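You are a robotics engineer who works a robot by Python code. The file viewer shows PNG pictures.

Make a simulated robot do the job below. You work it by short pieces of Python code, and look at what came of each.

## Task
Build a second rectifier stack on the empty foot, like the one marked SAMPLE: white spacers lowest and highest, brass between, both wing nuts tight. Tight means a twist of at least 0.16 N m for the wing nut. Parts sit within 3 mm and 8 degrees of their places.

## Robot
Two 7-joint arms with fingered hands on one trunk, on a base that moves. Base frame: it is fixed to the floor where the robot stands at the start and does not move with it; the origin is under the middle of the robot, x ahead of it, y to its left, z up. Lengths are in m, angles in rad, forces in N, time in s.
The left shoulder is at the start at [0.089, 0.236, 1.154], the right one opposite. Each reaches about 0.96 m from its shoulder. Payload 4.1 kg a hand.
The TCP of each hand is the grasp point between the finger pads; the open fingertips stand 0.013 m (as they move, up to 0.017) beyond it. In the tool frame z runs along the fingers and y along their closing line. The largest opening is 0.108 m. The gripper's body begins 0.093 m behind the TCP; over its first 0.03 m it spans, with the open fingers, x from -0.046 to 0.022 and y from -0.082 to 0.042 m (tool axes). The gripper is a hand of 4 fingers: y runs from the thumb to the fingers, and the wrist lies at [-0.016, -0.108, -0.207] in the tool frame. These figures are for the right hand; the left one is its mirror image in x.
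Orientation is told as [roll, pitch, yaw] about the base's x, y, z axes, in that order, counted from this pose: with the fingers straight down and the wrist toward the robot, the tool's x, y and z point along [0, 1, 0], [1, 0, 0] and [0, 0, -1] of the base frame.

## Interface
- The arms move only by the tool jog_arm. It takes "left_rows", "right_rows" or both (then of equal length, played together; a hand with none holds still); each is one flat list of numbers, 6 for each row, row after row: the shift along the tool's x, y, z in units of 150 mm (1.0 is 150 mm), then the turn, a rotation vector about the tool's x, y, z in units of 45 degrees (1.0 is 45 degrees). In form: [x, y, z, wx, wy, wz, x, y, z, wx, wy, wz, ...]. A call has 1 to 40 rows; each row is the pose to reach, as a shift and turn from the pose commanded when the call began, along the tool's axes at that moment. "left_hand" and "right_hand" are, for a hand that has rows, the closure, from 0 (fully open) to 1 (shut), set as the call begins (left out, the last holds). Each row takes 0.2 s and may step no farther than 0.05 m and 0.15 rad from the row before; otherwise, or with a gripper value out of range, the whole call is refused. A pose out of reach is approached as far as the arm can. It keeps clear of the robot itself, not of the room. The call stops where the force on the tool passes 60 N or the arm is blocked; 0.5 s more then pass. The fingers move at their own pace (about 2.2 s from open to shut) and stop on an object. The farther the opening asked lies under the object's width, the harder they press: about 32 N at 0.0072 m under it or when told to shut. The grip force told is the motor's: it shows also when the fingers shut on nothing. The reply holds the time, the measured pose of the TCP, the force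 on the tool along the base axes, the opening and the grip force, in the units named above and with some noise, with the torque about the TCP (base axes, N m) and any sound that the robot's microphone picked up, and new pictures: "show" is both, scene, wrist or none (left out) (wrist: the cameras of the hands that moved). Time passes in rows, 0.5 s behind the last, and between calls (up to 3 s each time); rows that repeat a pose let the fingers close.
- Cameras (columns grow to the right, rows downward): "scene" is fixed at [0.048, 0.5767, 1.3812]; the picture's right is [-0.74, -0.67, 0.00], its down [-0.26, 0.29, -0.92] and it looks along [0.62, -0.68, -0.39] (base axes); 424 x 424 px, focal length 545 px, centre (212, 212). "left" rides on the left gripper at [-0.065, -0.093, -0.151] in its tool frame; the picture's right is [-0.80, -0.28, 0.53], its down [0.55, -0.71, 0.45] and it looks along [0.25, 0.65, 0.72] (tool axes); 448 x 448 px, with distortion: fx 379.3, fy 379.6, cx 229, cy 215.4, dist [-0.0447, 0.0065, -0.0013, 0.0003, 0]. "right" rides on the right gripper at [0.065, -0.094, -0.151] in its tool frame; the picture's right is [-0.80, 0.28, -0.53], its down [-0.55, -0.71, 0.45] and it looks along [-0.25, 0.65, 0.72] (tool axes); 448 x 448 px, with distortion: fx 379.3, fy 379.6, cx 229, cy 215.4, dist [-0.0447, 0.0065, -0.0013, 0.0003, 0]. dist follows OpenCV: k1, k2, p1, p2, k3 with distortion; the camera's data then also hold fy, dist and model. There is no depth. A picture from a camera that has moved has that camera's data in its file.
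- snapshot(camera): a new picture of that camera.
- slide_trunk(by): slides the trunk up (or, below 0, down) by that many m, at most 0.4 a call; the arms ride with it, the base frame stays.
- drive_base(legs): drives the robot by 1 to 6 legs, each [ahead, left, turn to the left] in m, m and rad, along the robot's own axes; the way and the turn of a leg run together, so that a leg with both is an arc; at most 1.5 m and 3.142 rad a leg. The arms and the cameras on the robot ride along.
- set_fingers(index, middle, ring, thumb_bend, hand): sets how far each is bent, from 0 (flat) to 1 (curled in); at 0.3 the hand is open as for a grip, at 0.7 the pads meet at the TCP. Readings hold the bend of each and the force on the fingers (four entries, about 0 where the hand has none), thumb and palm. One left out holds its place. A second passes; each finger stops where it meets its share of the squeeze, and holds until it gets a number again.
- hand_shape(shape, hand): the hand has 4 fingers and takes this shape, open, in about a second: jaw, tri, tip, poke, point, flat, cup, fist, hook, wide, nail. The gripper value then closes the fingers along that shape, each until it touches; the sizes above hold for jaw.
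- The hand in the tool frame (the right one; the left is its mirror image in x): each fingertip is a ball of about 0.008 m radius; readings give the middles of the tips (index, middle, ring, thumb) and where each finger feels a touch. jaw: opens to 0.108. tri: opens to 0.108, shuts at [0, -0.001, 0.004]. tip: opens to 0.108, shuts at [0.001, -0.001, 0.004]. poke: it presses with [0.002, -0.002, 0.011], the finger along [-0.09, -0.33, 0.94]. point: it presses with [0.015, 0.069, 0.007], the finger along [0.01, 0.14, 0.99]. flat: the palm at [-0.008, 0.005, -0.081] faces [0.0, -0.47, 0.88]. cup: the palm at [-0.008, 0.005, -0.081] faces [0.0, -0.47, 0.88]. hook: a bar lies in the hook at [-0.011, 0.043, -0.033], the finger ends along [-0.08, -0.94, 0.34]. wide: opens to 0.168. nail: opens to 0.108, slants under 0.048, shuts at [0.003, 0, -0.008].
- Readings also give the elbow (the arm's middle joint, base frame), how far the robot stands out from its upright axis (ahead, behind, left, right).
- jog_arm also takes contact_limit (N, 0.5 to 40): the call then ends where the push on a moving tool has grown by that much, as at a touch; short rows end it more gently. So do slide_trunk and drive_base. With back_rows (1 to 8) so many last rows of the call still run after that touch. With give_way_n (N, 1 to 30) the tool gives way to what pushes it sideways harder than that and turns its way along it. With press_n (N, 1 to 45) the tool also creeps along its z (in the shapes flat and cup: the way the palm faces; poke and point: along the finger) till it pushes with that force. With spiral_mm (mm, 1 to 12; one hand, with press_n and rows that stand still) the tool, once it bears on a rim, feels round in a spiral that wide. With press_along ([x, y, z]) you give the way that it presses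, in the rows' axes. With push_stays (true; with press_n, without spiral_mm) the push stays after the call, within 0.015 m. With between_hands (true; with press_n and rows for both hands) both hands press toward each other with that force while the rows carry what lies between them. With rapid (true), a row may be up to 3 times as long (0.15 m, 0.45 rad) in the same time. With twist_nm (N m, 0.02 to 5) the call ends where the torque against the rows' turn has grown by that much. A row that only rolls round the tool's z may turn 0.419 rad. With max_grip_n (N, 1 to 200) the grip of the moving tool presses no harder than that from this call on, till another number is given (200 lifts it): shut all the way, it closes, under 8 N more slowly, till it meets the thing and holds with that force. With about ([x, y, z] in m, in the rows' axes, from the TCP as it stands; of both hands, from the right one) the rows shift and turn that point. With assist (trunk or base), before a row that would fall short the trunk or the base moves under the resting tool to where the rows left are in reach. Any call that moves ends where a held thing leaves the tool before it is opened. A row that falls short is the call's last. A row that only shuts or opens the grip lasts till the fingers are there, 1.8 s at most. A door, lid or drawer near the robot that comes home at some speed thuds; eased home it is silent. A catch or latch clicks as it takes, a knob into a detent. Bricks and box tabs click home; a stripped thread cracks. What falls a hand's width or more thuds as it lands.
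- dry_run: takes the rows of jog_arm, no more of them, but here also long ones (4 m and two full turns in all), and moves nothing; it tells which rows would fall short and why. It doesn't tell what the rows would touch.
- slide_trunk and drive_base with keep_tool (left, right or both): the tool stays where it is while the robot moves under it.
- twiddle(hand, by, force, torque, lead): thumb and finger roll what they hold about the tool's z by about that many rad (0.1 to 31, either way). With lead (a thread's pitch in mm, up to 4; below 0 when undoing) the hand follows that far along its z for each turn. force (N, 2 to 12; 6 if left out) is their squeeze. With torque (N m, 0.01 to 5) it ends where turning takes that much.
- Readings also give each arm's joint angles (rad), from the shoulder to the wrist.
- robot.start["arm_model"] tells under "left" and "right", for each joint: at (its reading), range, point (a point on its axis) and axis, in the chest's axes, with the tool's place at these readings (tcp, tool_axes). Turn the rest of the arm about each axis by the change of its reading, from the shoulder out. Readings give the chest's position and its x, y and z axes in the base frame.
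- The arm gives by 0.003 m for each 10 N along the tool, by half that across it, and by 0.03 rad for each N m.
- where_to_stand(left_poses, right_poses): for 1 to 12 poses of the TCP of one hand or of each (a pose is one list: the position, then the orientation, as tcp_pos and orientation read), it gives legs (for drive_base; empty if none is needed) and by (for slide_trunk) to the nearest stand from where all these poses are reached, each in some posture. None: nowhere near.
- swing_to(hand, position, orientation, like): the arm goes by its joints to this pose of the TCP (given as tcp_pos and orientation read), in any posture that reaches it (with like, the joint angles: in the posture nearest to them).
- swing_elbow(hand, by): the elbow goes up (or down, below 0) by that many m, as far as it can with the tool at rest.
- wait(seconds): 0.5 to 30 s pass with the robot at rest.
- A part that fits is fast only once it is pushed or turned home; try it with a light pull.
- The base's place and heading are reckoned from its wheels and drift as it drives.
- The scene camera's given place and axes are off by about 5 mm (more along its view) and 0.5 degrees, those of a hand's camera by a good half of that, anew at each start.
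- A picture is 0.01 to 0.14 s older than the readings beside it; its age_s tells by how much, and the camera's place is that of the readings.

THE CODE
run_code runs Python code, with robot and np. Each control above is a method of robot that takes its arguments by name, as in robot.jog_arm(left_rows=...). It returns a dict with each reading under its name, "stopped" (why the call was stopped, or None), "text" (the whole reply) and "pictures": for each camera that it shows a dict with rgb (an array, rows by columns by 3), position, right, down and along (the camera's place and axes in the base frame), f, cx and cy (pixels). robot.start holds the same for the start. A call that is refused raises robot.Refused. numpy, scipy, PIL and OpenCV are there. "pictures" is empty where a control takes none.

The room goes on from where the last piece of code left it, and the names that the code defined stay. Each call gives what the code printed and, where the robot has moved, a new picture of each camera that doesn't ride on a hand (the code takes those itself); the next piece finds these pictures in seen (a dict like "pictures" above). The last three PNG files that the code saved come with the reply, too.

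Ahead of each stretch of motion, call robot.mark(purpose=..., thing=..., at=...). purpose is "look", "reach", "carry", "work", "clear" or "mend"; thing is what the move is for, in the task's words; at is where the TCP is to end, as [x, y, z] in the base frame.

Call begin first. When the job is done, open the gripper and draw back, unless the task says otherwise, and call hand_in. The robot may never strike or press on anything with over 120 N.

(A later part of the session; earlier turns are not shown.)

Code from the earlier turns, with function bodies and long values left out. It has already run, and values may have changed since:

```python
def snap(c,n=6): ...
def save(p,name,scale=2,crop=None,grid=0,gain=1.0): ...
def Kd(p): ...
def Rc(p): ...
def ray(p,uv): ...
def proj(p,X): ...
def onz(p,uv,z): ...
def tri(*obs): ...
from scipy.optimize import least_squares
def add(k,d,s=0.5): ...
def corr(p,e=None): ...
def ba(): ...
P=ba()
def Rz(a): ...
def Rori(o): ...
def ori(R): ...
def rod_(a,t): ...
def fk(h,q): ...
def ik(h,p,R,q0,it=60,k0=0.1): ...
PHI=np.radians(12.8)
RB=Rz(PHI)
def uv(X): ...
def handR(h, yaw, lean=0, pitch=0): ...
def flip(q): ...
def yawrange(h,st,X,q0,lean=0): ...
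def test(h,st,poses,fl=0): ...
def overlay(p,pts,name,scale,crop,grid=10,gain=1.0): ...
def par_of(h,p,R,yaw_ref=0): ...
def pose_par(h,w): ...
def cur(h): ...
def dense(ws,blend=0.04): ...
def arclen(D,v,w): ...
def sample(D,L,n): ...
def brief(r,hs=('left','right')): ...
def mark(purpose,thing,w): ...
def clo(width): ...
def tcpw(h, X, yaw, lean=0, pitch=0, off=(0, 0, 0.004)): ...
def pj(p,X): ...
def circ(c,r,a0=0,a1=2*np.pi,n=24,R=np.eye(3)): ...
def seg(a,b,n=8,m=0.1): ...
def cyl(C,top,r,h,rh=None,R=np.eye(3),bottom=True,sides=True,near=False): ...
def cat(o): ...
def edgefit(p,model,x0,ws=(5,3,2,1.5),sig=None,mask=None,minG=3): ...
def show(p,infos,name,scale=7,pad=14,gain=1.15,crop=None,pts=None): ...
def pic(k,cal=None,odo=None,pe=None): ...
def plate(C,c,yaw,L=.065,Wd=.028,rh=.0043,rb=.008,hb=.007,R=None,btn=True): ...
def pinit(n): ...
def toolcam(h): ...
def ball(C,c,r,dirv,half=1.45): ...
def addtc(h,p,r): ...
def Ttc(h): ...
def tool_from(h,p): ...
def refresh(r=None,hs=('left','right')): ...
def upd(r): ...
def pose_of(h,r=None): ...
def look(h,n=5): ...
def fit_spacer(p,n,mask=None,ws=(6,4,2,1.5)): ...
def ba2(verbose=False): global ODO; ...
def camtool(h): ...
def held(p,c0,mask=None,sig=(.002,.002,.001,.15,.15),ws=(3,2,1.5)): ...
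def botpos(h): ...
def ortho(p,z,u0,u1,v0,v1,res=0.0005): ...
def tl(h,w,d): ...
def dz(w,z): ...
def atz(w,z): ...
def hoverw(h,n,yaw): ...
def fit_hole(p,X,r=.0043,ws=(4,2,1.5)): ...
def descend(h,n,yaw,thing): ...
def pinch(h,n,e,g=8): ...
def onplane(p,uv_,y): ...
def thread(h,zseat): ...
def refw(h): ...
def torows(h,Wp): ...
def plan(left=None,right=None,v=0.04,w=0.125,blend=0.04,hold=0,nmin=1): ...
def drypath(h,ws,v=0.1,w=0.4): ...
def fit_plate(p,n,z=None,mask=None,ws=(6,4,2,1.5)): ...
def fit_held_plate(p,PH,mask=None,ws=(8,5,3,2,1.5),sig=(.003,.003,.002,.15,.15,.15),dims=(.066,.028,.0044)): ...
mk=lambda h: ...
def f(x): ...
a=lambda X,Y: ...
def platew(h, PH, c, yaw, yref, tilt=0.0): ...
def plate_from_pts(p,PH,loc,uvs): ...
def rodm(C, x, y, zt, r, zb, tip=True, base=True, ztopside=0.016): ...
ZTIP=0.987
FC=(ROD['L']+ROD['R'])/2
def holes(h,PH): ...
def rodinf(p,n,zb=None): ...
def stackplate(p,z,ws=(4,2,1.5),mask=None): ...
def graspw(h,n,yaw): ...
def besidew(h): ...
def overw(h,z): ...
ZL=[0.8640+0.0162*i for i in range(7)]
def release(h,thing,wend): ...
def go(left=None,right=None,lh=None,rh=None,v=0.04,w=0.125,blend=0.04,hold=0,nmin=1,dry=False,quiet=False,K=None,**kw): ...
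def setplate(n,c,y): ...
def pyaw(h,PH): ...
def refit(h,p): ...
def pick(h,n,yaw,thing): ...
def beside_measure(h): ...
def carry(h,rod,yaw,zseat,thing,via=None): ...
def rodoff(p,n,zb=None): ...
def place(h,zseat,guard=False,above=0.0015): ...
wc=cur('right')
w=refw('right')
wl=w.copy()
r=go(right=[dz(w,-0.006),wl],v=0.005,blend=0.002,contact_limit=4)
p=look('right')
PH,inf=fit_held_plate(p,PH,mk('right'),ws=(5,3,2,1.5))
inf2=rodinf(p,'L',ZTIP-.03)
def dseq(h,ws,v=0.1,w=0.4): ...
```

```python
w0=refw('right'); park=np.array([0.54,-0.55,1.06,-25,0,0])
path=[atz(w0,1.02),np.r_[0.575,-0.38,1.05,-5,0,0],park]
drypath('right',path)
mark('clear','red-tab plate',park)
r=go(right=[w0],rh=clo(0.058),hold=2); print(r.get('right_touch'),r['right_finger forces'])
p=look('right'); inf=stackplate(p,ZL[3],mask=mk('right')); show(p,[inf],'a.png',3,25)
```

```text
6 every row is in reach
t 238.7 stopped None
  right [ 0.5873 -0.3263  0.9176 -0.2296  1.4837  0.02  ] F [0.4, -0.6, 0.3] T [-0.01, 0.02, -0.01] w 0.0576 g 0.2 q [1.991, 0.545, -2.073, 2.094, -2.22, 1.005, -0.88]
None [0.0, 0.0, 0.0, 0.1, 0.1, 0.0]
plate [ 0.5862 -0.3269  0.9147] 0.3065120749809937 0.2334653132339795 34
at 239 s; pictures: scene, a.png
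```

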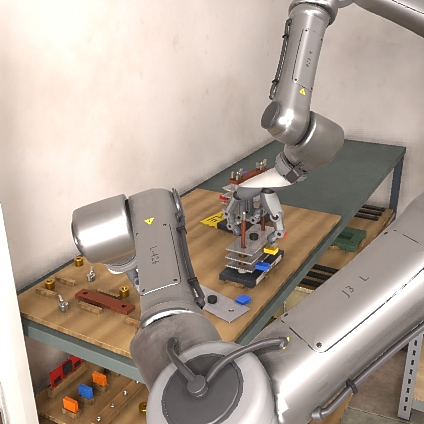

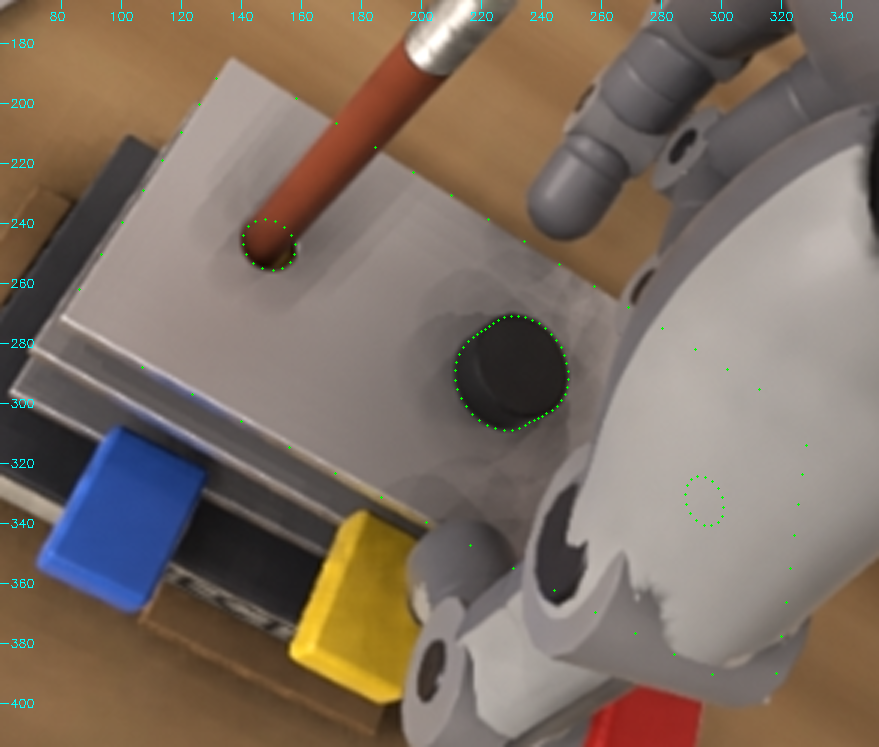

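```python
r=go(right=path,v=0.04,blend=0.02)
p,inf=pick('left','B6',-45,'brass spacer')
```

```text
t 241.5 stopped None
  right [  0.539   -0.5501   1.0609 -25.087   -0.1236   0.0169] F [0.9, -0.1, 0.0] T [0.0, 0.01, -0.04] w 0.0576 g 0.1 q [2.246, 1.33, -2.168, 2.389, -1.929, 1.199, -1.203]
B6 moved [ 0.407  -0.1079] med 0.27 50 / 68
pinch err mm [0.1439 0.4364 1.6545] F 0.6 None
t 244.3 stopped None
  left [  0.6312  -0.1071   0.8639 -44.5595  22.8947  -0.3887] F [-1.0, 0.9, 2.3] T [0.01, 0.03, 0.0] w 0.0158 g 4.3 q [0.524, 0.939, -0.632, 2.005, 1.368, -1.047, 0.187]
[6.1, 0.1, 0.1, 0.0, 7.8, 0.0] [[-0.0006, 0.0058, 0.0032], None, None, [0.0012, -0.0132, 0.0053]]
in tool [-0.0014 -0.0024  0.0005] touch y -0.0037 med 0.4 36
at 244 s; pictures: scene, c.png
```

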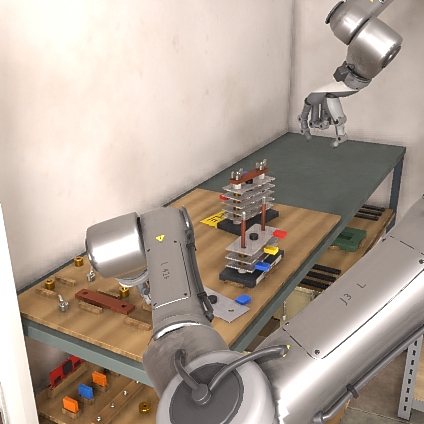

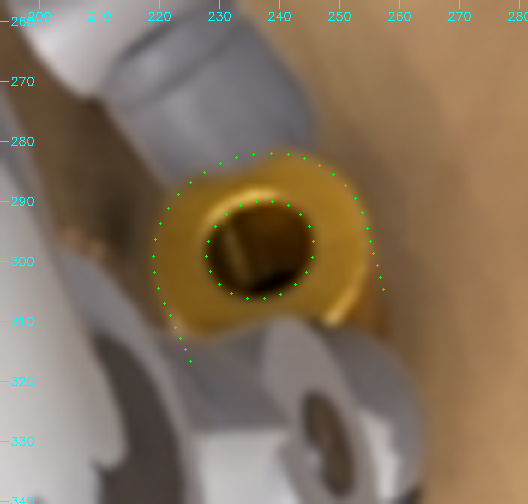

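```python
ZL[3]=0.9135; ZL[4]=0.9298; ZL[5]=0.946; print(ZL)
res=carry('left','L',-25,ZL[3],'brass spacer'); print(res)
```

```text
[0.864, 0.8802, 0.8964, 0.9135, 0.9298, 0.946, 0.9611999999999999]
t 246.8 stopped None
  left [  0.5935  -0.2585   1.0112 -25.0505  22.931   -0.084 ] F [0.4, -0.8, -0.3] T [-0.02, 0.0, -0.01] w 0.0138 g 3.9 q [0.787, 0.75, -0.75, 2.382, 0.881, -1.382, 1.173]
[2.9, 0.1, 0.1, 0.0, 3.0, 0.0] [[0.0005, 0.0068, 0.0041], None, None, [0.0002, -0.0099, 0.0027]]
held: shift [-0. -0. -0.] tilt [ 3.4 -2.3] med 0.26 top [-0.0014 -0.0024  0.0005] touch y -0.0016 -> [-0.0013 -0.0022  0.0009]
rod L seen off by [-0.6 -0.3] med 0.13
{'ok': np.True_}
at 247 s; pictures: scene, a.png
```

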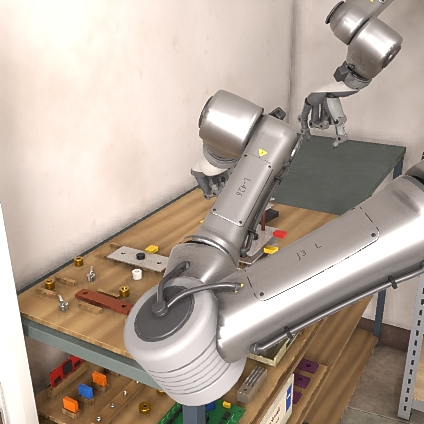

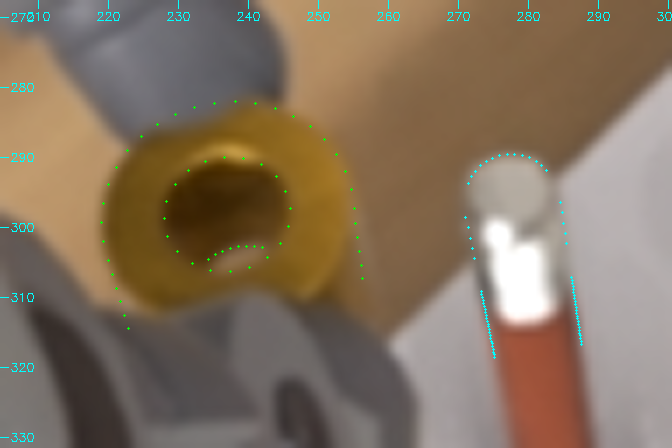

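```python
ok=place('left',ZL[3])
print(ok,cur('left'))
p=look('left'); save(p,'a.png',2)
```

```text
over: err [1.7 1.6 2.4]
threaded None err [ -0.    0.7 -17. ] [-0.4, 0.4, 0.6] [2.5, 0.1, 0.0, 0.1, 3.0, 0.0] [[0.0001, 0.0056, 0.0045], None, None, [-0.0001, -0.0104, 0.003]]
down None err [0.1 0.9 0.2] [0.1, 0.5, 3.3] [2.9, 0.0, 0.0, 0.1, 4.9, 0.0]
True [  0.5902  -0.2799   0.928  -24.9994  22.9338  -0.1094]
at 252 s; pictures: scene, b.png, a.png
```

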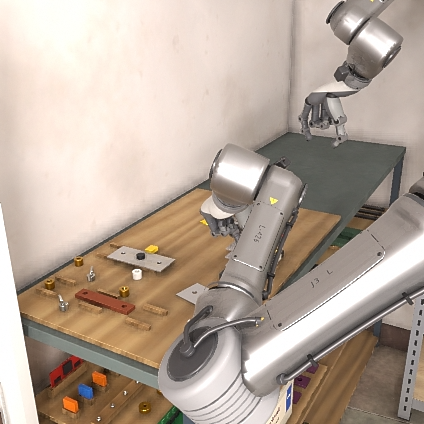

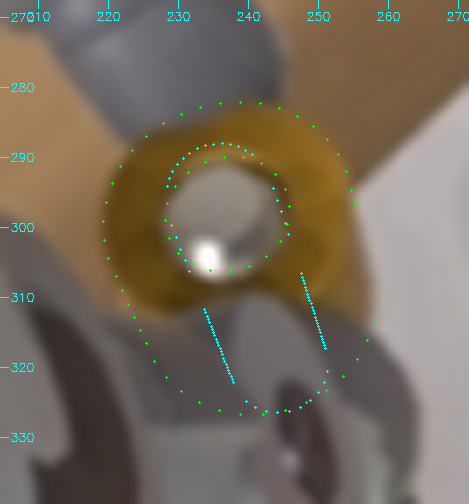

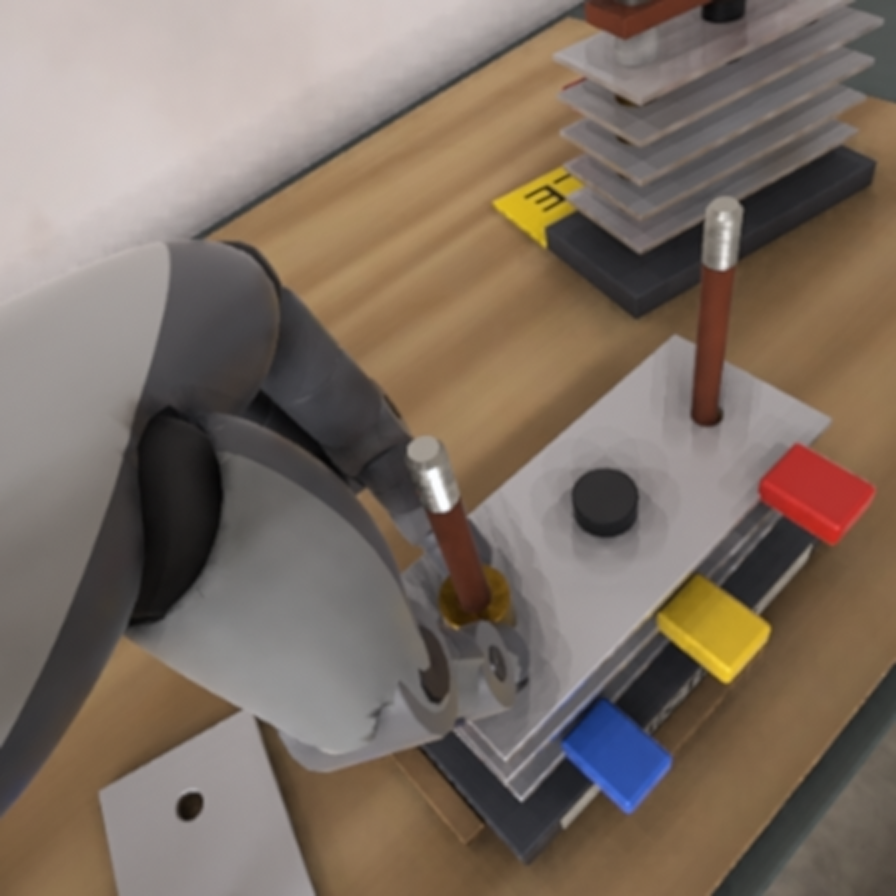

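```python
w0=refw('left'); wu=tl('left',w0,[0,0,-0.045])
r=release('left','brass spacer',wu); print(r['left_finger forces'],r.get('left_touch'))
hw=hoverw('left','B3',-25); mark('reach','brass spacer',graspw('left','B3',-25))
via=np.r_[0.66,-0.18,0.98,-25,23,0]
r=go(left=[wu,via,dz(hw,0.02)+[-0.012,0,0,0,0,0],hw],v=0.038,blend=0.025)
p=look('left'); P['B3'],inf=fit_spacer(p,'B3'); show(p,[inf],'b.png',6,25); save(p,'a.png',2); print(uv(P['B3']))
```

```text
[0.5, 0.1, 0.0, 0.0, 1.4, 0.0] [[0.0055, 0.0196, 0.012], None, None, [0.0071, -0.0241, 0.0125]]
t 254.9 stopped stopped in row 4 (left hand): the held thing left the tool; the commanded pose is now the measured one
  left [  0.5951  -0.271    0.9502 -24.9372  22.9275  -0.0752] F [0.1, 0.3, 0.7] T [0.0, 0.0, 0.0] w 0.0259 g 0.1 q [0.693, 0.696, -0.843, 2.316, 0.731, -1.304, 1.126]
B3 moved [0. 0.] med 9 0 / 68
[ 0.7487 -0.1183  0.864 ]
at 255 s; pictures: scene, b.png, a.png
```

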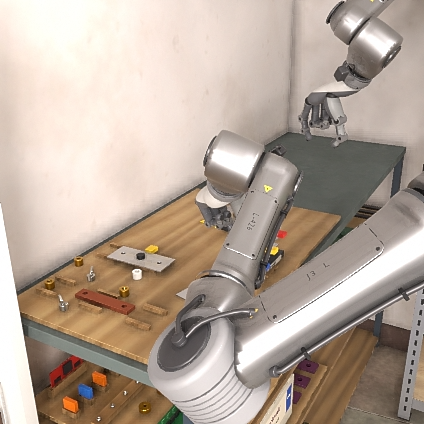

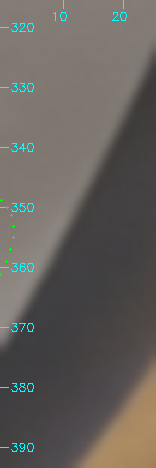

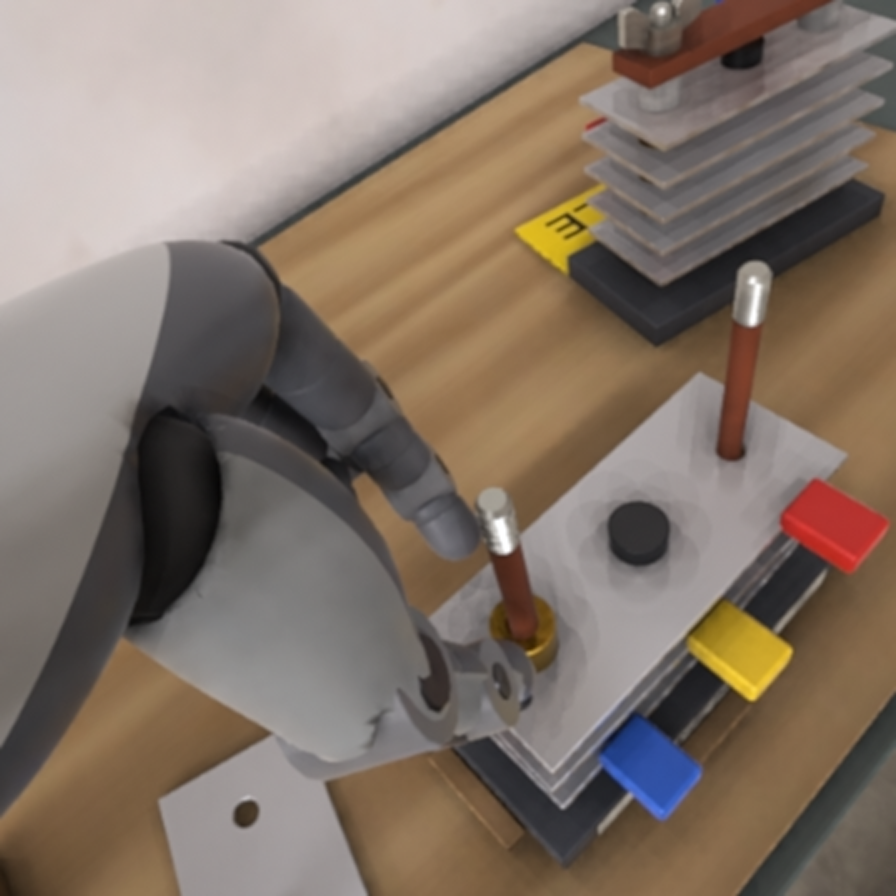

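```python
r=go(left=[wu,via,dz(hw,0.02)+[-0.012,0,0,0,0,0],hw],v=0.038,blend=0.025)
p=look('left'); P['B3'],inf=fit_spacer(p,'B3'); show(p,[inf],'b.png',6,25); save(p,'a.png',2); print(uv(P['B3']))
```

```text
t 257.4 stopped None
  left [  0.7428  -0.0997   0.8944 -25.0362  23.0533  -0.0978] F [-0.7, -0.6, 0.2] T [-0.02, 0.0, -0.01] w 0.0261 g 0.2 q [0.686, 0.881, -0.679, 1.806, 1.199, -0.995, 0.499]
B3 moved [-1.4704  0.4173] med 0.22 68 / 68
[ 0.7474 -0.1176  0.864 ]
at 257 s; pictures: scene, b.png, a.png
```

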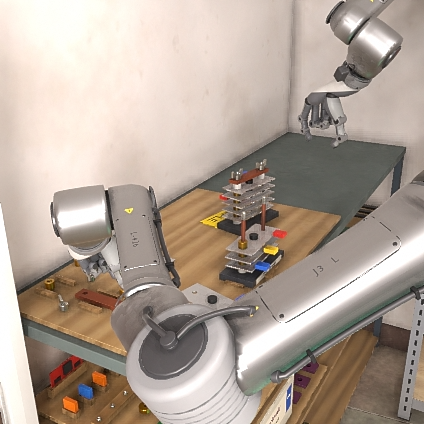

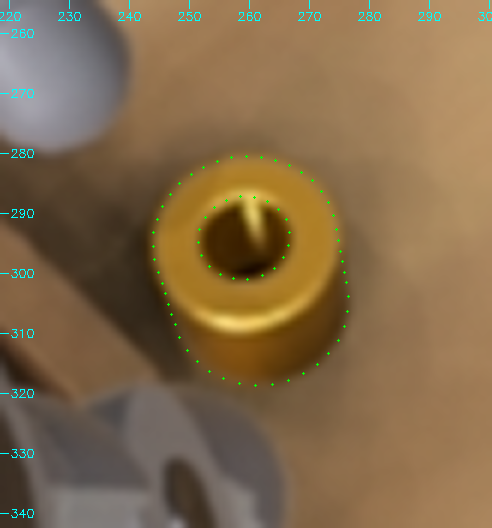

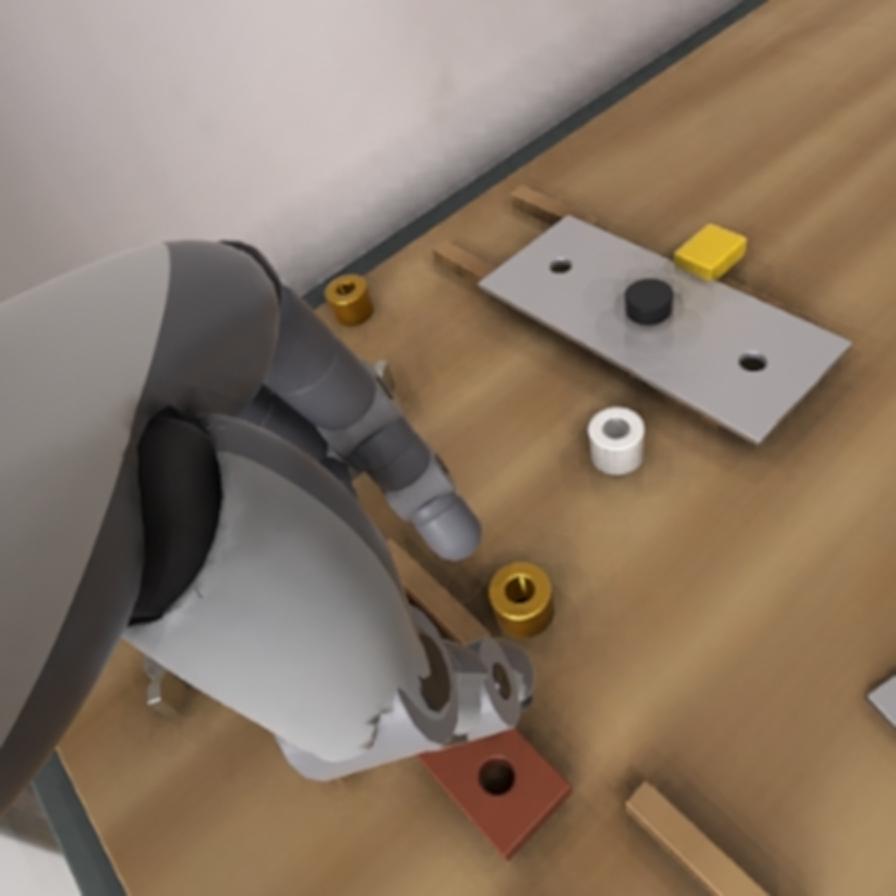

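```python
pY=p
c,y,infY=fit_plate(pY,'Y1',mask=mk('left')); print(uv(c),np.degrees(y-PHI)); show(pY,[infY],'a.png',4,25)
p,inf=pick('left','B3',-25,'brass spacer')
```

```text
Y1 moved [-2.7843  1.6807] -0.1420215174876513 med 0.286670672533895 124
[ 0.7955 -0.2327  0.8607] -89.20110871325902
B3 moved [ 1.5357 -0.5206] med 0.2 51 / 68
pinch err mm [-0.4091  0.2908  0.9139] F -0.1 None
t 260.8 stopped None
  left [  0.7518  -0.1177   0.8639 -25.0235  22.9656  -0.0643] F [-0.5, 0.3, -0.5] T [0.02, 0.0, 0.01] w 0.0157 g 8.3 q [0.679, 0.815, -0.716, 1.745, 1.143, -0.96, 0.487]
[6.6, 0.1, 0.1, 0.0, 6.7, 0.0] [[-0.001, 0.01, 0.003], None, None, [-0.0011, -0.0069, 0.0032]]
in tool [-0.0016  0.0006  0.0006] touch y 0.0016 med 0.37 44
at 261 s; pictures: scene, a.png, c.png
```

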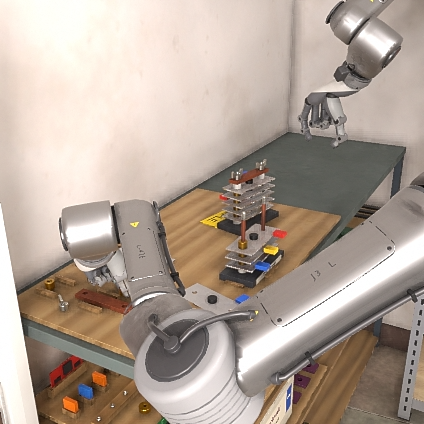

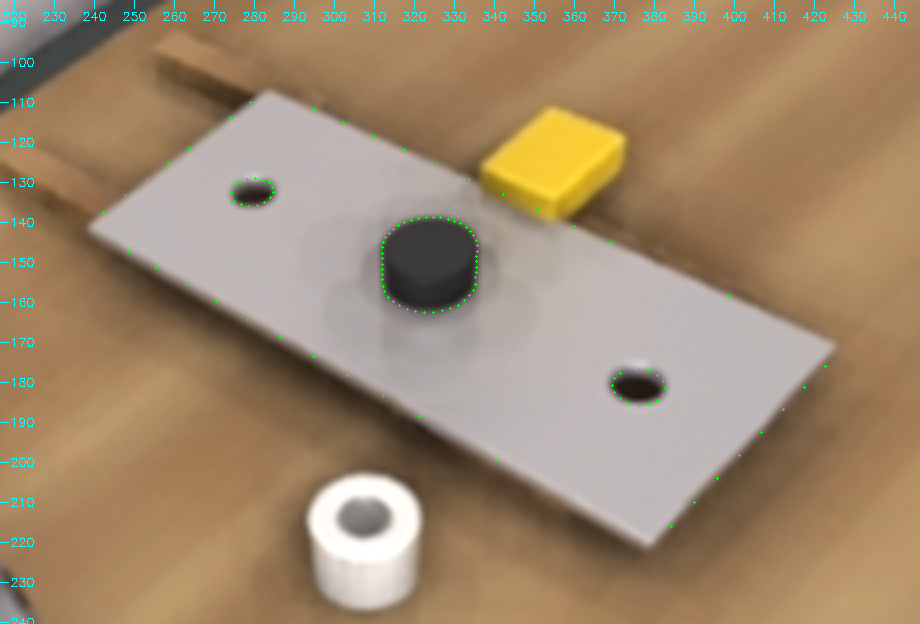

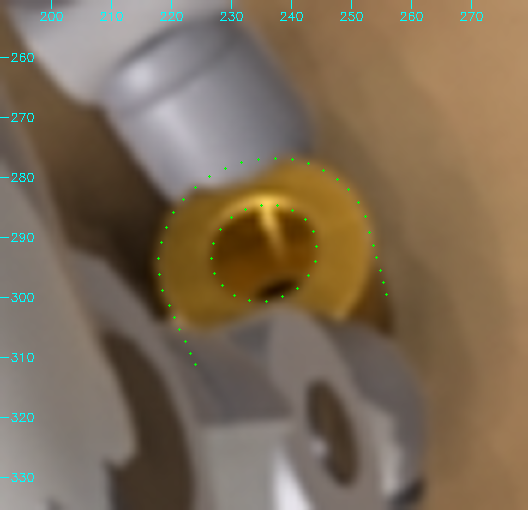

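```python
cY,yY=c.copy(),y
for zt in (0.864,0.866,0.868):
    print(zt,[(Rz(yY).T@(onz(pY,q,zt)-cY)*1000).round(1)[:2].tolist() for q in [(336.5,124.5),(354,133),(372.5,119),(355,111)]])
print([(Rz(yY).T@(onz(pY,q,0.8607)-cY)*1000).round(1)[:2].tolist() for q in [(336.5,130.5),(354,140)]])
res=carry('left','R',-35,ZL[3],'brass spacer'); print(res)
```

```text
0.864 [[30.4, 11.7], [29.6, -5.2], [51.4, -6.7], [52.4, 10.2]]
0.866 [[28.3, 10.2], [27.5, -6.6], [49.1, -8.0], [50.1, 8.8]]
0.868 [[26.3, 8.7], [25.5, -7.9], [46.9, -9.3], [47.8, 7.3]]
[[27.9, 9.6], [26.3, -7.9]]
t 263.9 stopped None
  left [  0.5945  -0.344    1.0115 -35.0905  22.9737   0.1894] F [-0.7, -0.6, -0.1] T [0.03, -0.01, 0.01] w 0.0157 g 7.9 q [0.922, 0.585, -0.857, 2.236, 0.915, -1.337, 1.087]
[6.5, 0.0, 0.0, 0.1, 6.5, 0.0] [[-0.0003, 0.0096, 0.0027], None, None, [-0.0012, -0.0068, 0.0027]]
held: shift [-0.2  0.  -0. ] tilt [-0.1 -3.8] med 0.18 top [-0.0017  0.0004  0.0006] touch y 0.0014 -> [-0.0015  0.0007  0.001 ]
rod R seen off by [-2.5 -0.2] med 0.16
{'ok': np.True_}
at 264 s; pictures: scene, a.png
```

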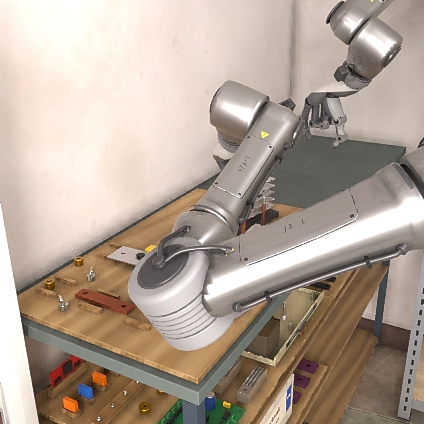

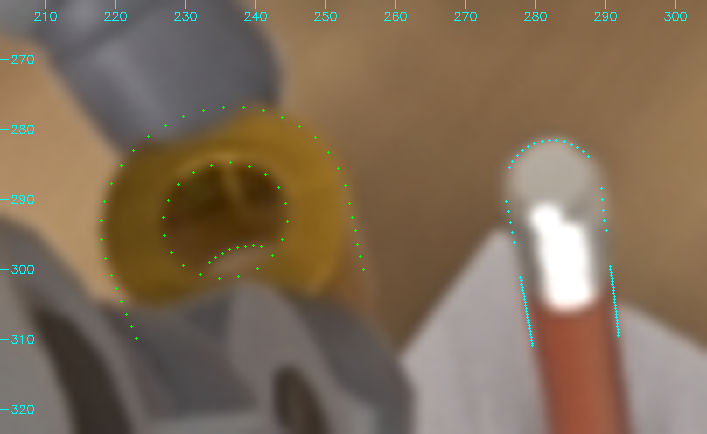

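```python
ok=place('left',ZL[3],above=0.003)
print(ok,cur('left'))
p=look('left'); save(p,'a.png',2)
```

```text
over: err [2.7 1.6 2.7]
threaded None err [  0.    0.5 -16. ] [1.0, 1.0, -0.1] [6.5, 0.0, 0.0, 0.0, 6.5, 0.0] [[-0.0001, 0.0101, 0.003], None, None, [-0.0016, -0.0062, 0.0024]]
down None err [2.1 0.4 4. ] [-0.2, 1.1, 0.5] [6.5, 0.1, 0.0, 0.0, 7.0, 0.0]
True [  0.5886  -0.3686   0.9318 -34.9249  22.8837   0.081 ]
at 269 s; pictures: scene, b.png, a.png
```

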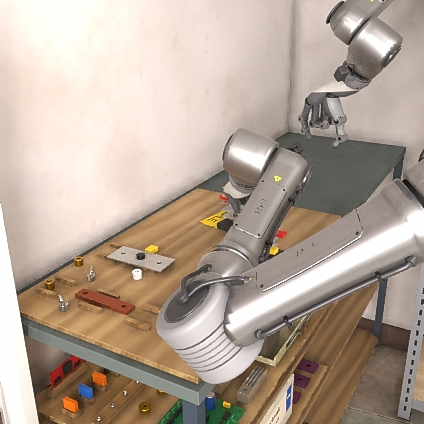

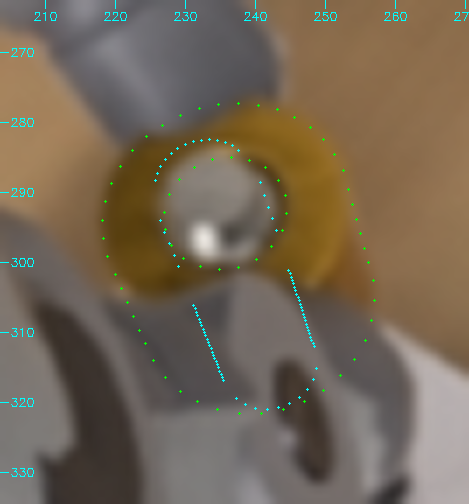

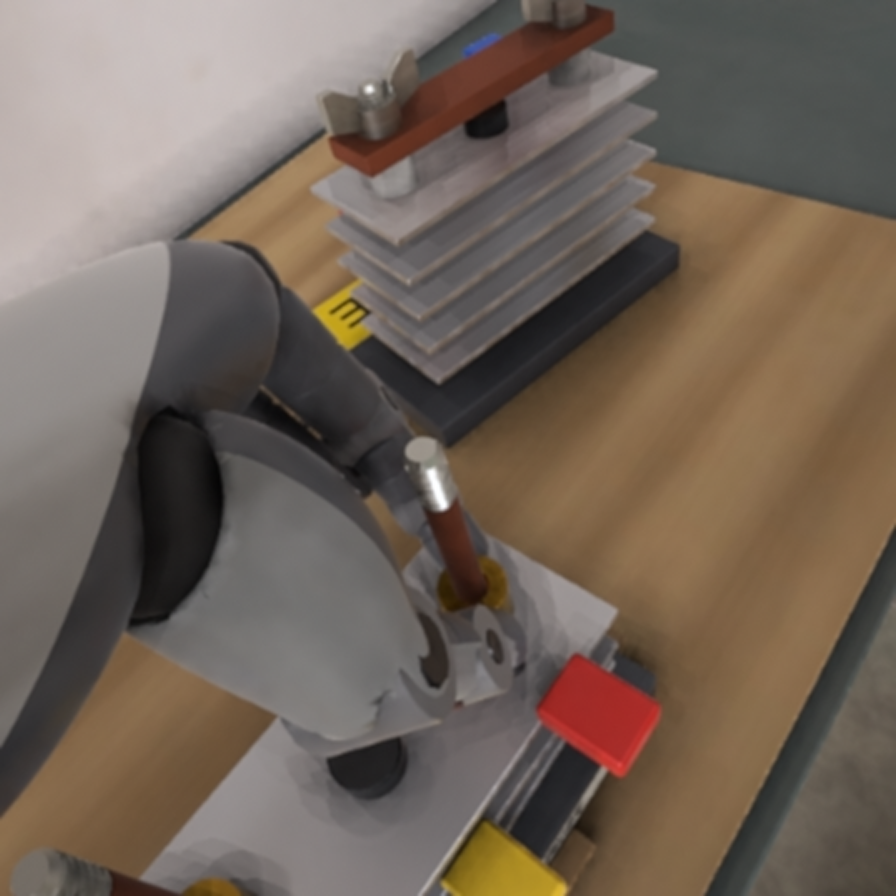

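```python
w0=refw('left'); wu=tl('left',w0,[0,0,-0.088])
gw=np.array([0.797,-0.2435,0.8645,-89.2,0,0]); hw=atz(gw,0.90)
path=[wu,np.r_[0.68,-0.29,1.025,-55,13,0],np.r_[0.785,-0.25,0.96,-84,2,0],hw]
drypath('left',path)
r=release('left','brass spacer',wu); print(r['left_finger forces'],r.get('left_touch'))
mark('reach','yellow-tab plate',gw)
r=go(left=path,lh=clo(0.090),v=0.038,blend=0.025); print(r['left_fingertips'])
p=look('left'); c,y,inf=fit_plate(p,'Y1',mask=mk('left')); print(uv(c),np.degrees(y-PHI)); show(p,[inf],'b.png',3,25); save(p,'a.png',2)
```

```text
6 every row is in reach
[0.0, 0.0, 0.0, 0.1, 0.0, 0.0] None
t 274.3 stopped None
  left [  0.7963  -0.2446   0.8986 -89.3728   0.3463  -0.0934] F [-0.5, 0.4, 0.0] T [-0.02, 0.01, 0.05] w 0.0875 g 0.1 q [1.112, 0.51, -0.864, 1.265, 1.576, -1.248, -0.777]
[[-0.0001, 0.0525, 0.0043], [0.01, -0.0045, -0.0507], [0.0275, -0.0081, -0.0596], [0.0056, -0.0529, 0.0019]]
Y1 moved [0.9729 0.2132] -0.49338095448377406 med 0.2623769760432345 79
[ 0.7988 -0.235   0.8607] -89.55246815025514
at 274 s; pictures: scene, b.png, a.png
```

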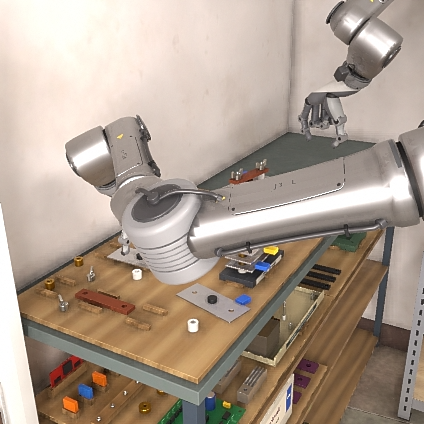

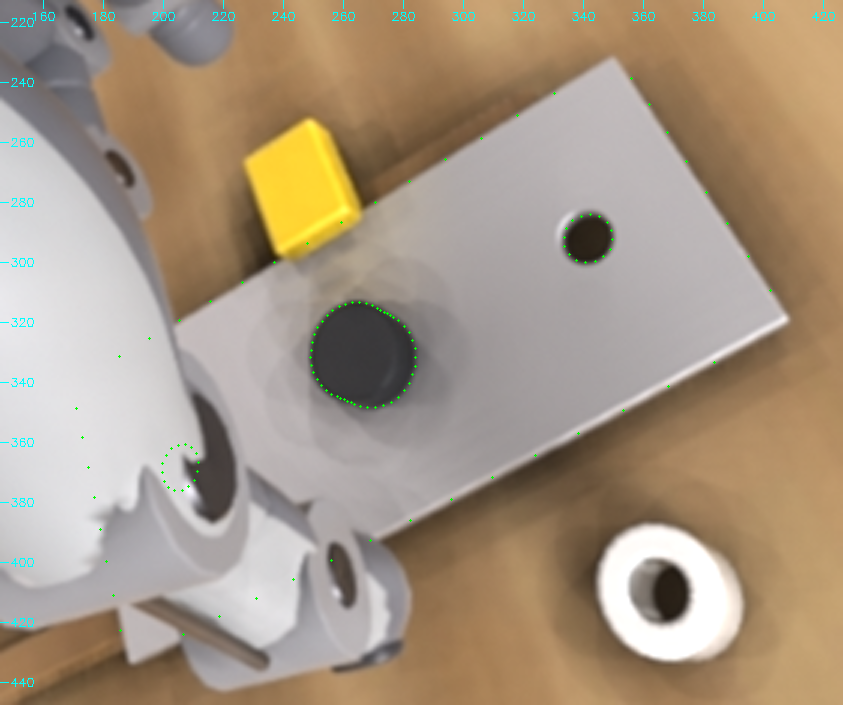

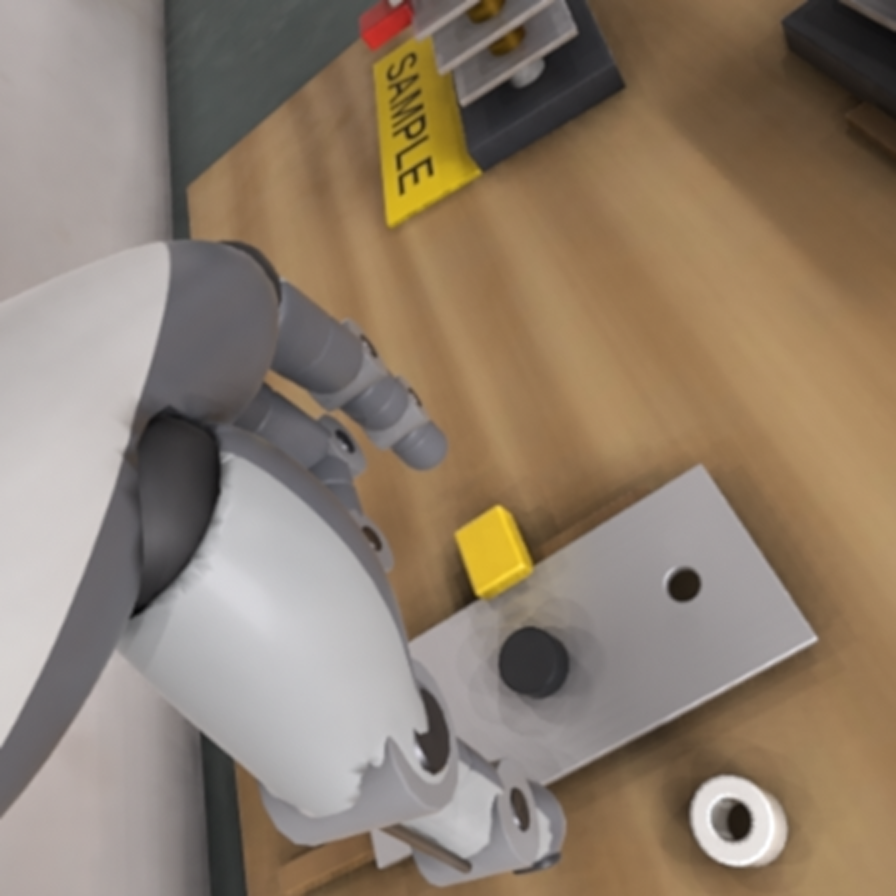

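```python
setplate('Y1',c,y); cY=uv(c); yYd=-89.35
IT=np.array([-0.0001,0.046,0.0043]); TT=np.array([0.0048,-0.046,0.002])
def solve_grip(h,cb,yd,it,tt,ip,tp,w0,lean=0):
    Rp=Rz(np.radians(yd))
    def f(x):
        R=RB.T@handR(h,x[3],lean,x[4]); return np.r_[x[:3]+R@it-(cb+Rp@ip), x[:3]+R@tt-(cb+Rp@tp)]
    s=least_squares(f,np.r_[w0[:4],0.],x_scale=[1e-3]*3+[1,1]); x=s.x; print('res',(s.fun*1000).round(2)); return np.r_[x[:4],lean,x[4]]
gw=solve_grip('left',cY*0.7+0.3*np.array([0.798,-0.2348,0.8607]),yYd,IT,TT,np.array([0.056,0,0.0015]),np.array([-0.036,0,-0.001]),gw); print(gw)
r=go(left=[dz(gw,0.015),gw],v=0.011,blend=0.008); print(r.get('left_touch'))
p=look('left'); c,y,inf=fit_plate(p,'Y1',mask=mk('left')); show(p,[inf],'b.png',3,40)
t,R=pose_of('left'); tips=np.array(r['left_fingertips']); print('tips in plate frame',[(Rz(y).T@(t+R@tips[i]-c)*1000).round(1) for i in (0,3)])
```

```text
res [ 0.   -0.06  0.   -0.    0.06 -0.  ]
[  0.7963  -0.2449   0.8641 -86.3011   0.       2.9909]
t 275.8 stopped None
  left [  0.796   -0.2457   0.8642 -85.9613  -0.226    3.0661] F [0.5, 0.1, 1.0] T [0.04, 0.0, -0.06] w 0.0876 g 0.1 q [1.038, 0.501, -0.852, 1.265, 1.543, -1.155, -0.782]
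[None, None, None, [0.0029, -0.0593, 0.0113]]
Y1 moved [-1.0633 -0.426 ] 0.36121904068692895 med 0.23748065533635673 42
tips in plate frame [array([63.1,  1.1,  2.1]), array([-42.4,   0.9,  -1.2])]
at 276 s; pictures: scene, b.png
```

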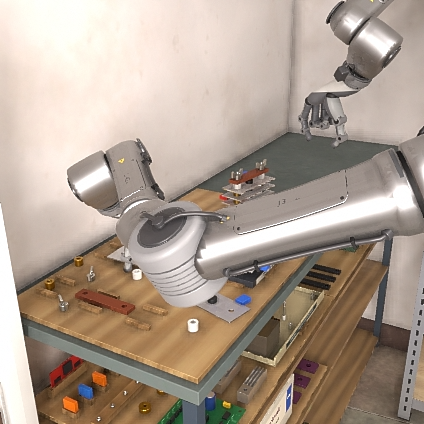

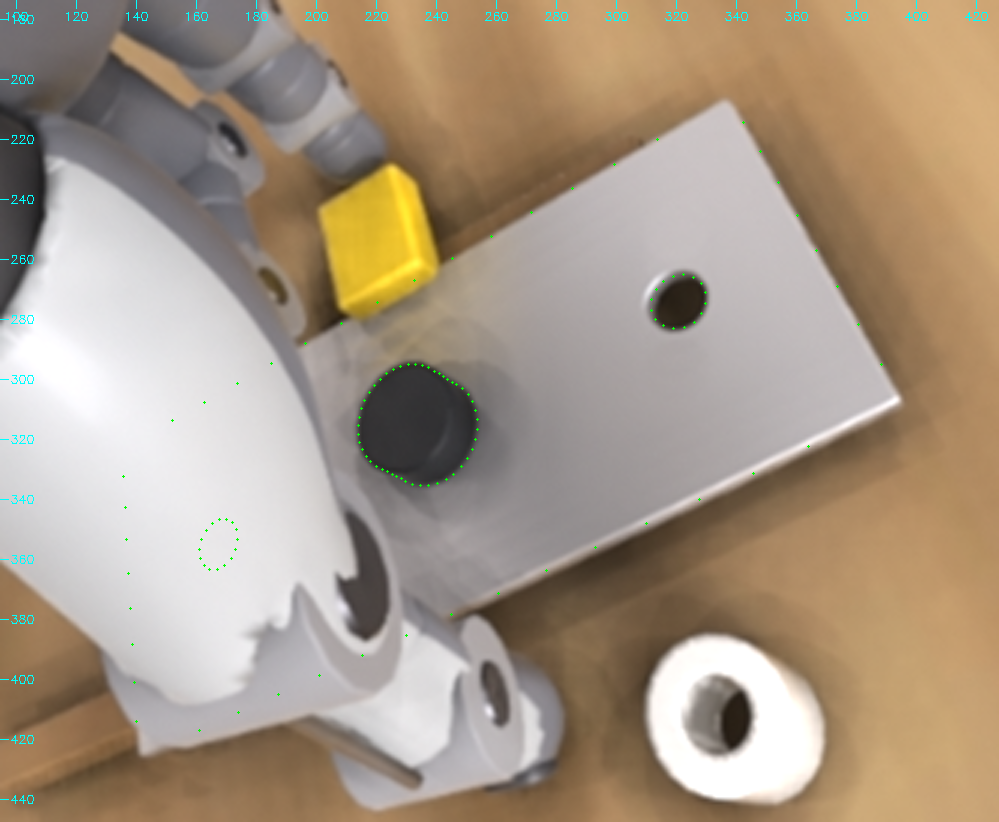

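```python
w=refw('left'); w[0]-=0.0006; w[2]+=0.0003
r=go(left=[w],lh=1.0,max_grip_n=10,nmin=1,hold=3); print(r['left_fingertips'],r.get('left_touch'),r['left_finger forces'])
p=look('left'); c,y,inf=fit_plate(p,'Y1',mask=mk('left')); show(p,[inf],'b.png',3,40)
t,R=pose_of('left'); tips=np.array(r['left_fingertips']); print('tips in plate frame',[(Rz(y).T@(t+R@tips[i]-c)*1000).round(1) for i in (0,3)],[(Rz(y).T@(t+R@r['left_touch'][i]-c)*1000).round(1) for i in (0,3)])
```

```text
t 277.9 stopped None
  left [  0.7937  -0.2451   0.8644 -85.9589  -0.2388   2.887 ] F [0.1, 0.8, 2.0] T [0.15, 0.01, 0.02] w 0.0747 g 10.0 q [1.037, 0.504, -0.852, 1.276, 1.539, -1.157, -0.773]
[[0.0001, 0.044, 0.0056], [0.0102, -0.003, -0.0619], [0.0268, -0.0063, -0.0698], [0.0048, -0.0463, 0.0025]] [[-0.0002, 0.0379, 0.0042], None, None, [0.0041, -0.0415, 0.0049]] [8.4, 0.0, 0.1, 0.1, 10.4, 0.0]
Y1 moved [-3.0998  2.3715] 0.1631628675635384 med 0.3464495440621762 44
tips in plate frame [array([57.2,  0. ,  0.4]), array([-33.3,  -0.7,  -1.1])] [array([51. , -0.6,  1.5]), array([-28.3,  -1.1,  -3.2])]
at 278 s; pictures: scene, b.png
```

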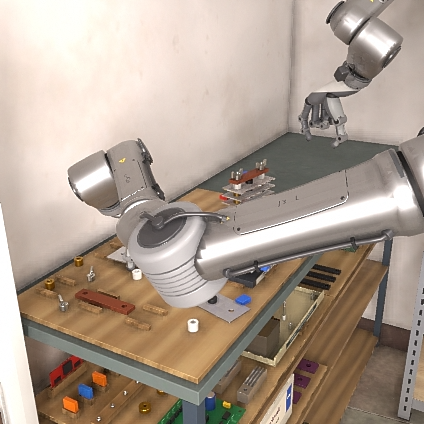

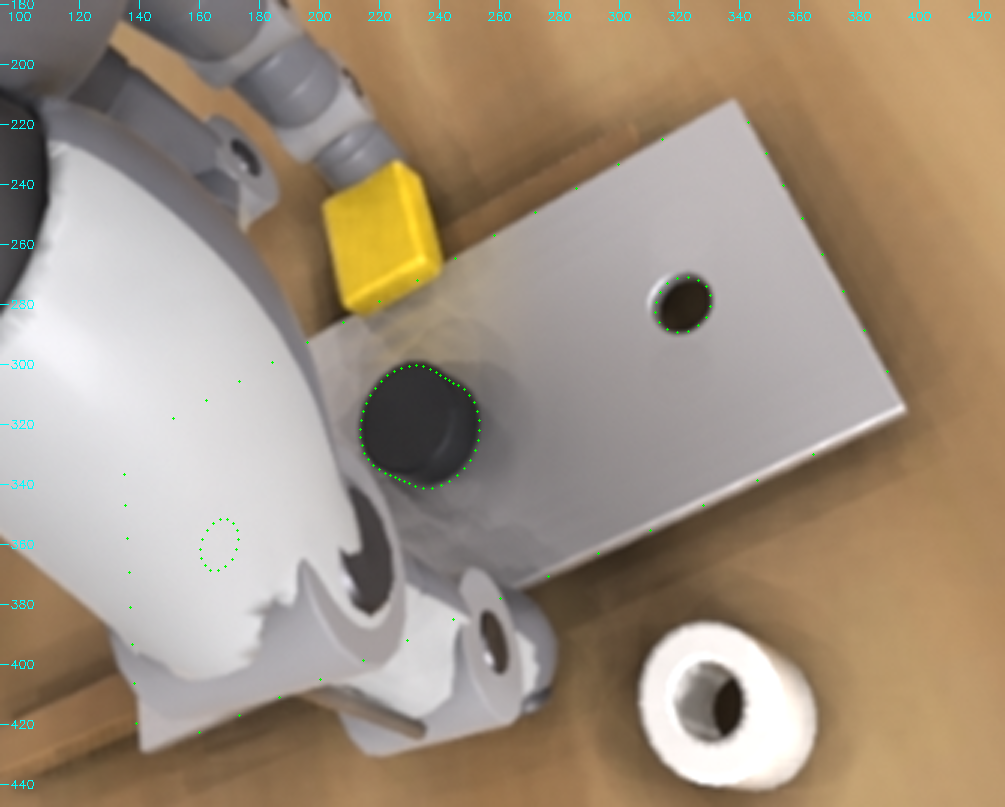

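```python
PH=dict(c=R.T@(c-t),R=R.T@Rz(y)); print(pyaw('left',PH))
wp=platew('left',PH,np.r_[FC,ZL[4]],-180,-177); print(wp)
mark('carry','yellow-tab plate',wp)
w0=refw('left')
r=go(left=[dz(w0,0.02)],v=0.004); print(r['left_fingertips'],r.get('left_touch'),r['left_finger forces'])
p=look('left'); PH,inf=fit_held_plate(p,PH,mk('left')); show(p,[inf],'a.png',3,25)
```

```text
-89.38930528269158
[   0.5751   -0.3231    0.9335 -176.5696   -0.2388    2.887 ]
t 280.0 stopped None
  left [  0.7948  -0.2455   0.8848 -85.9492  -0.246    3.0943] F [0.3, -0.9, -0.2] T [-0.01, -0.02, 0.02] w 0.073 g 10.5 q [1.052, 0.52, -0.84, 1.306, 1.548, -1.178, -0.745]
[[0.0004, 0.0426, 0.0032], [0.01, -0.0039, -0.0647], [0.027, -0.0048, -0.0702], [0.0048, -0.0463, 0.0025]] [[-0.0005, 0.0383, 0.0042], None, None, [0.0059, -0.0401, 0.0028]] [9.5, 0.0, 0.1, 0.1, 9.4, 0.1]
plate shift [0.0532 0.0883 0.9552] rot [ 0.3948 -0.5425  0.2664] normal [-0.0074  0.013   0.9999] med 0.18 43
at 280 s; pictures: scene, a.png
```

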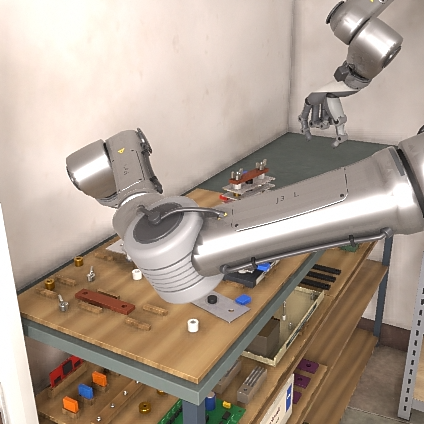

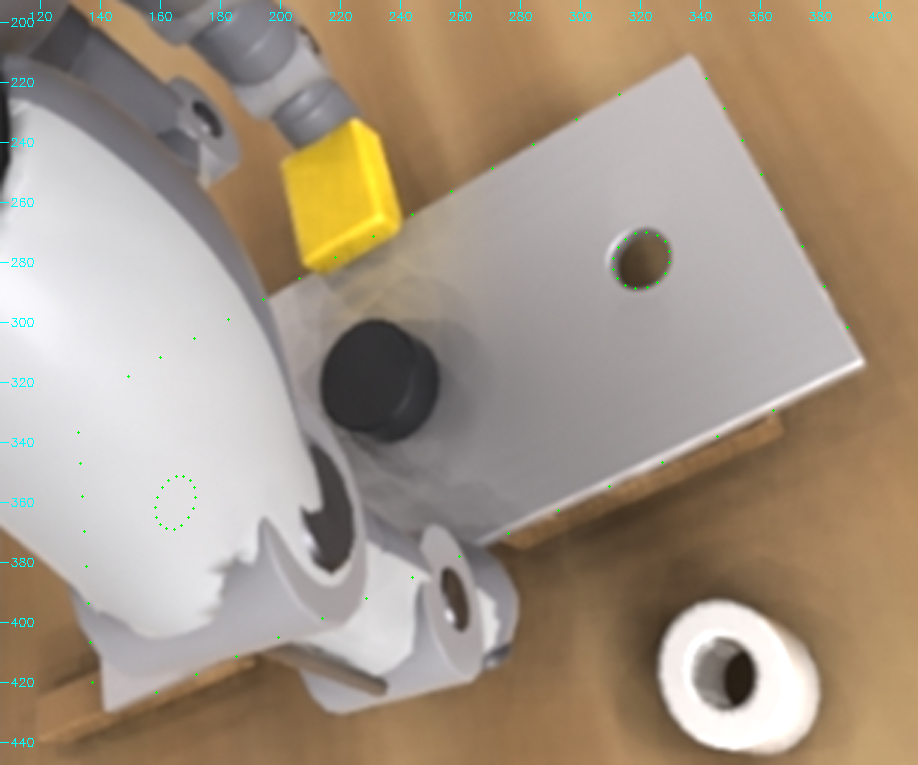

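```python
w0=refw('left')
pre=platew('left',PH,np.r_[FC+[0.052,0],ZTIP+0.02],-180,-177); print(pre)
m1=w0+(pre-w0)*0.22; m1[:3]=[0.78,-0.255,0.955]
m2=w0+(pre-w0)*0.72; m2[:3]=[0.70,-0.30,1.015]
drypath('left',[m1,m2,pre,platew('left',PH,np.r_[FC,ZTIP],-180,-177),wp])
r=go(left=[m1,m2,pre],v=0.024,w=0.115,blend=0.04); print(r.get('left_touch'),r['left_finger forces'],uv(r['left_elbow']))
p=look('left'); PH,inf=fit_held_plate(p,PH,mk('left')); d,inf2=rodoff(p,'L',ZTIP-.03); show(p,[inf,inf2],'a.png',3,25); save(p,'b.png',2)
print(holes('left',PH))
```

```text
[   0.627    -0.323     1.0097 -176.8366    0.1242    2.3227]
7 every row is in reach
t 283.9 stopped None
  left [   0.6268   -0.3229    1.0111 -176.8694   -0.1002    2.5704] F [0.1, 0.0, -1.1] T [-0.02, 0.03, -0.03] w 0.0745 g 10.2 q [1.513, 0.391, -1.166, 1.342, 2.201, -1.817, -1.735]
[[0.0004, 0.0379, 0.0037], None, None, [0.005, -0.0403, 0.0033]] [9.5, 0.0, 0.0, 0.0, 9.5, 0.0] [ 0.5525 -0.0395  1.2284]
plate shift [-0.5053 -0.447  -2.1625] rot [ 0.1655 -2.5447 -0.1465] normal [0.0485 0.0069 0.9988] med 0.34 41
rod L seen off by [-2.1 -0.3] med 0.18
[array([51.3, -0.3, 18.9]), array([51.2, -0.3, 19.5])]
at 284 s; pictures: scene, a.png, b.png
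```

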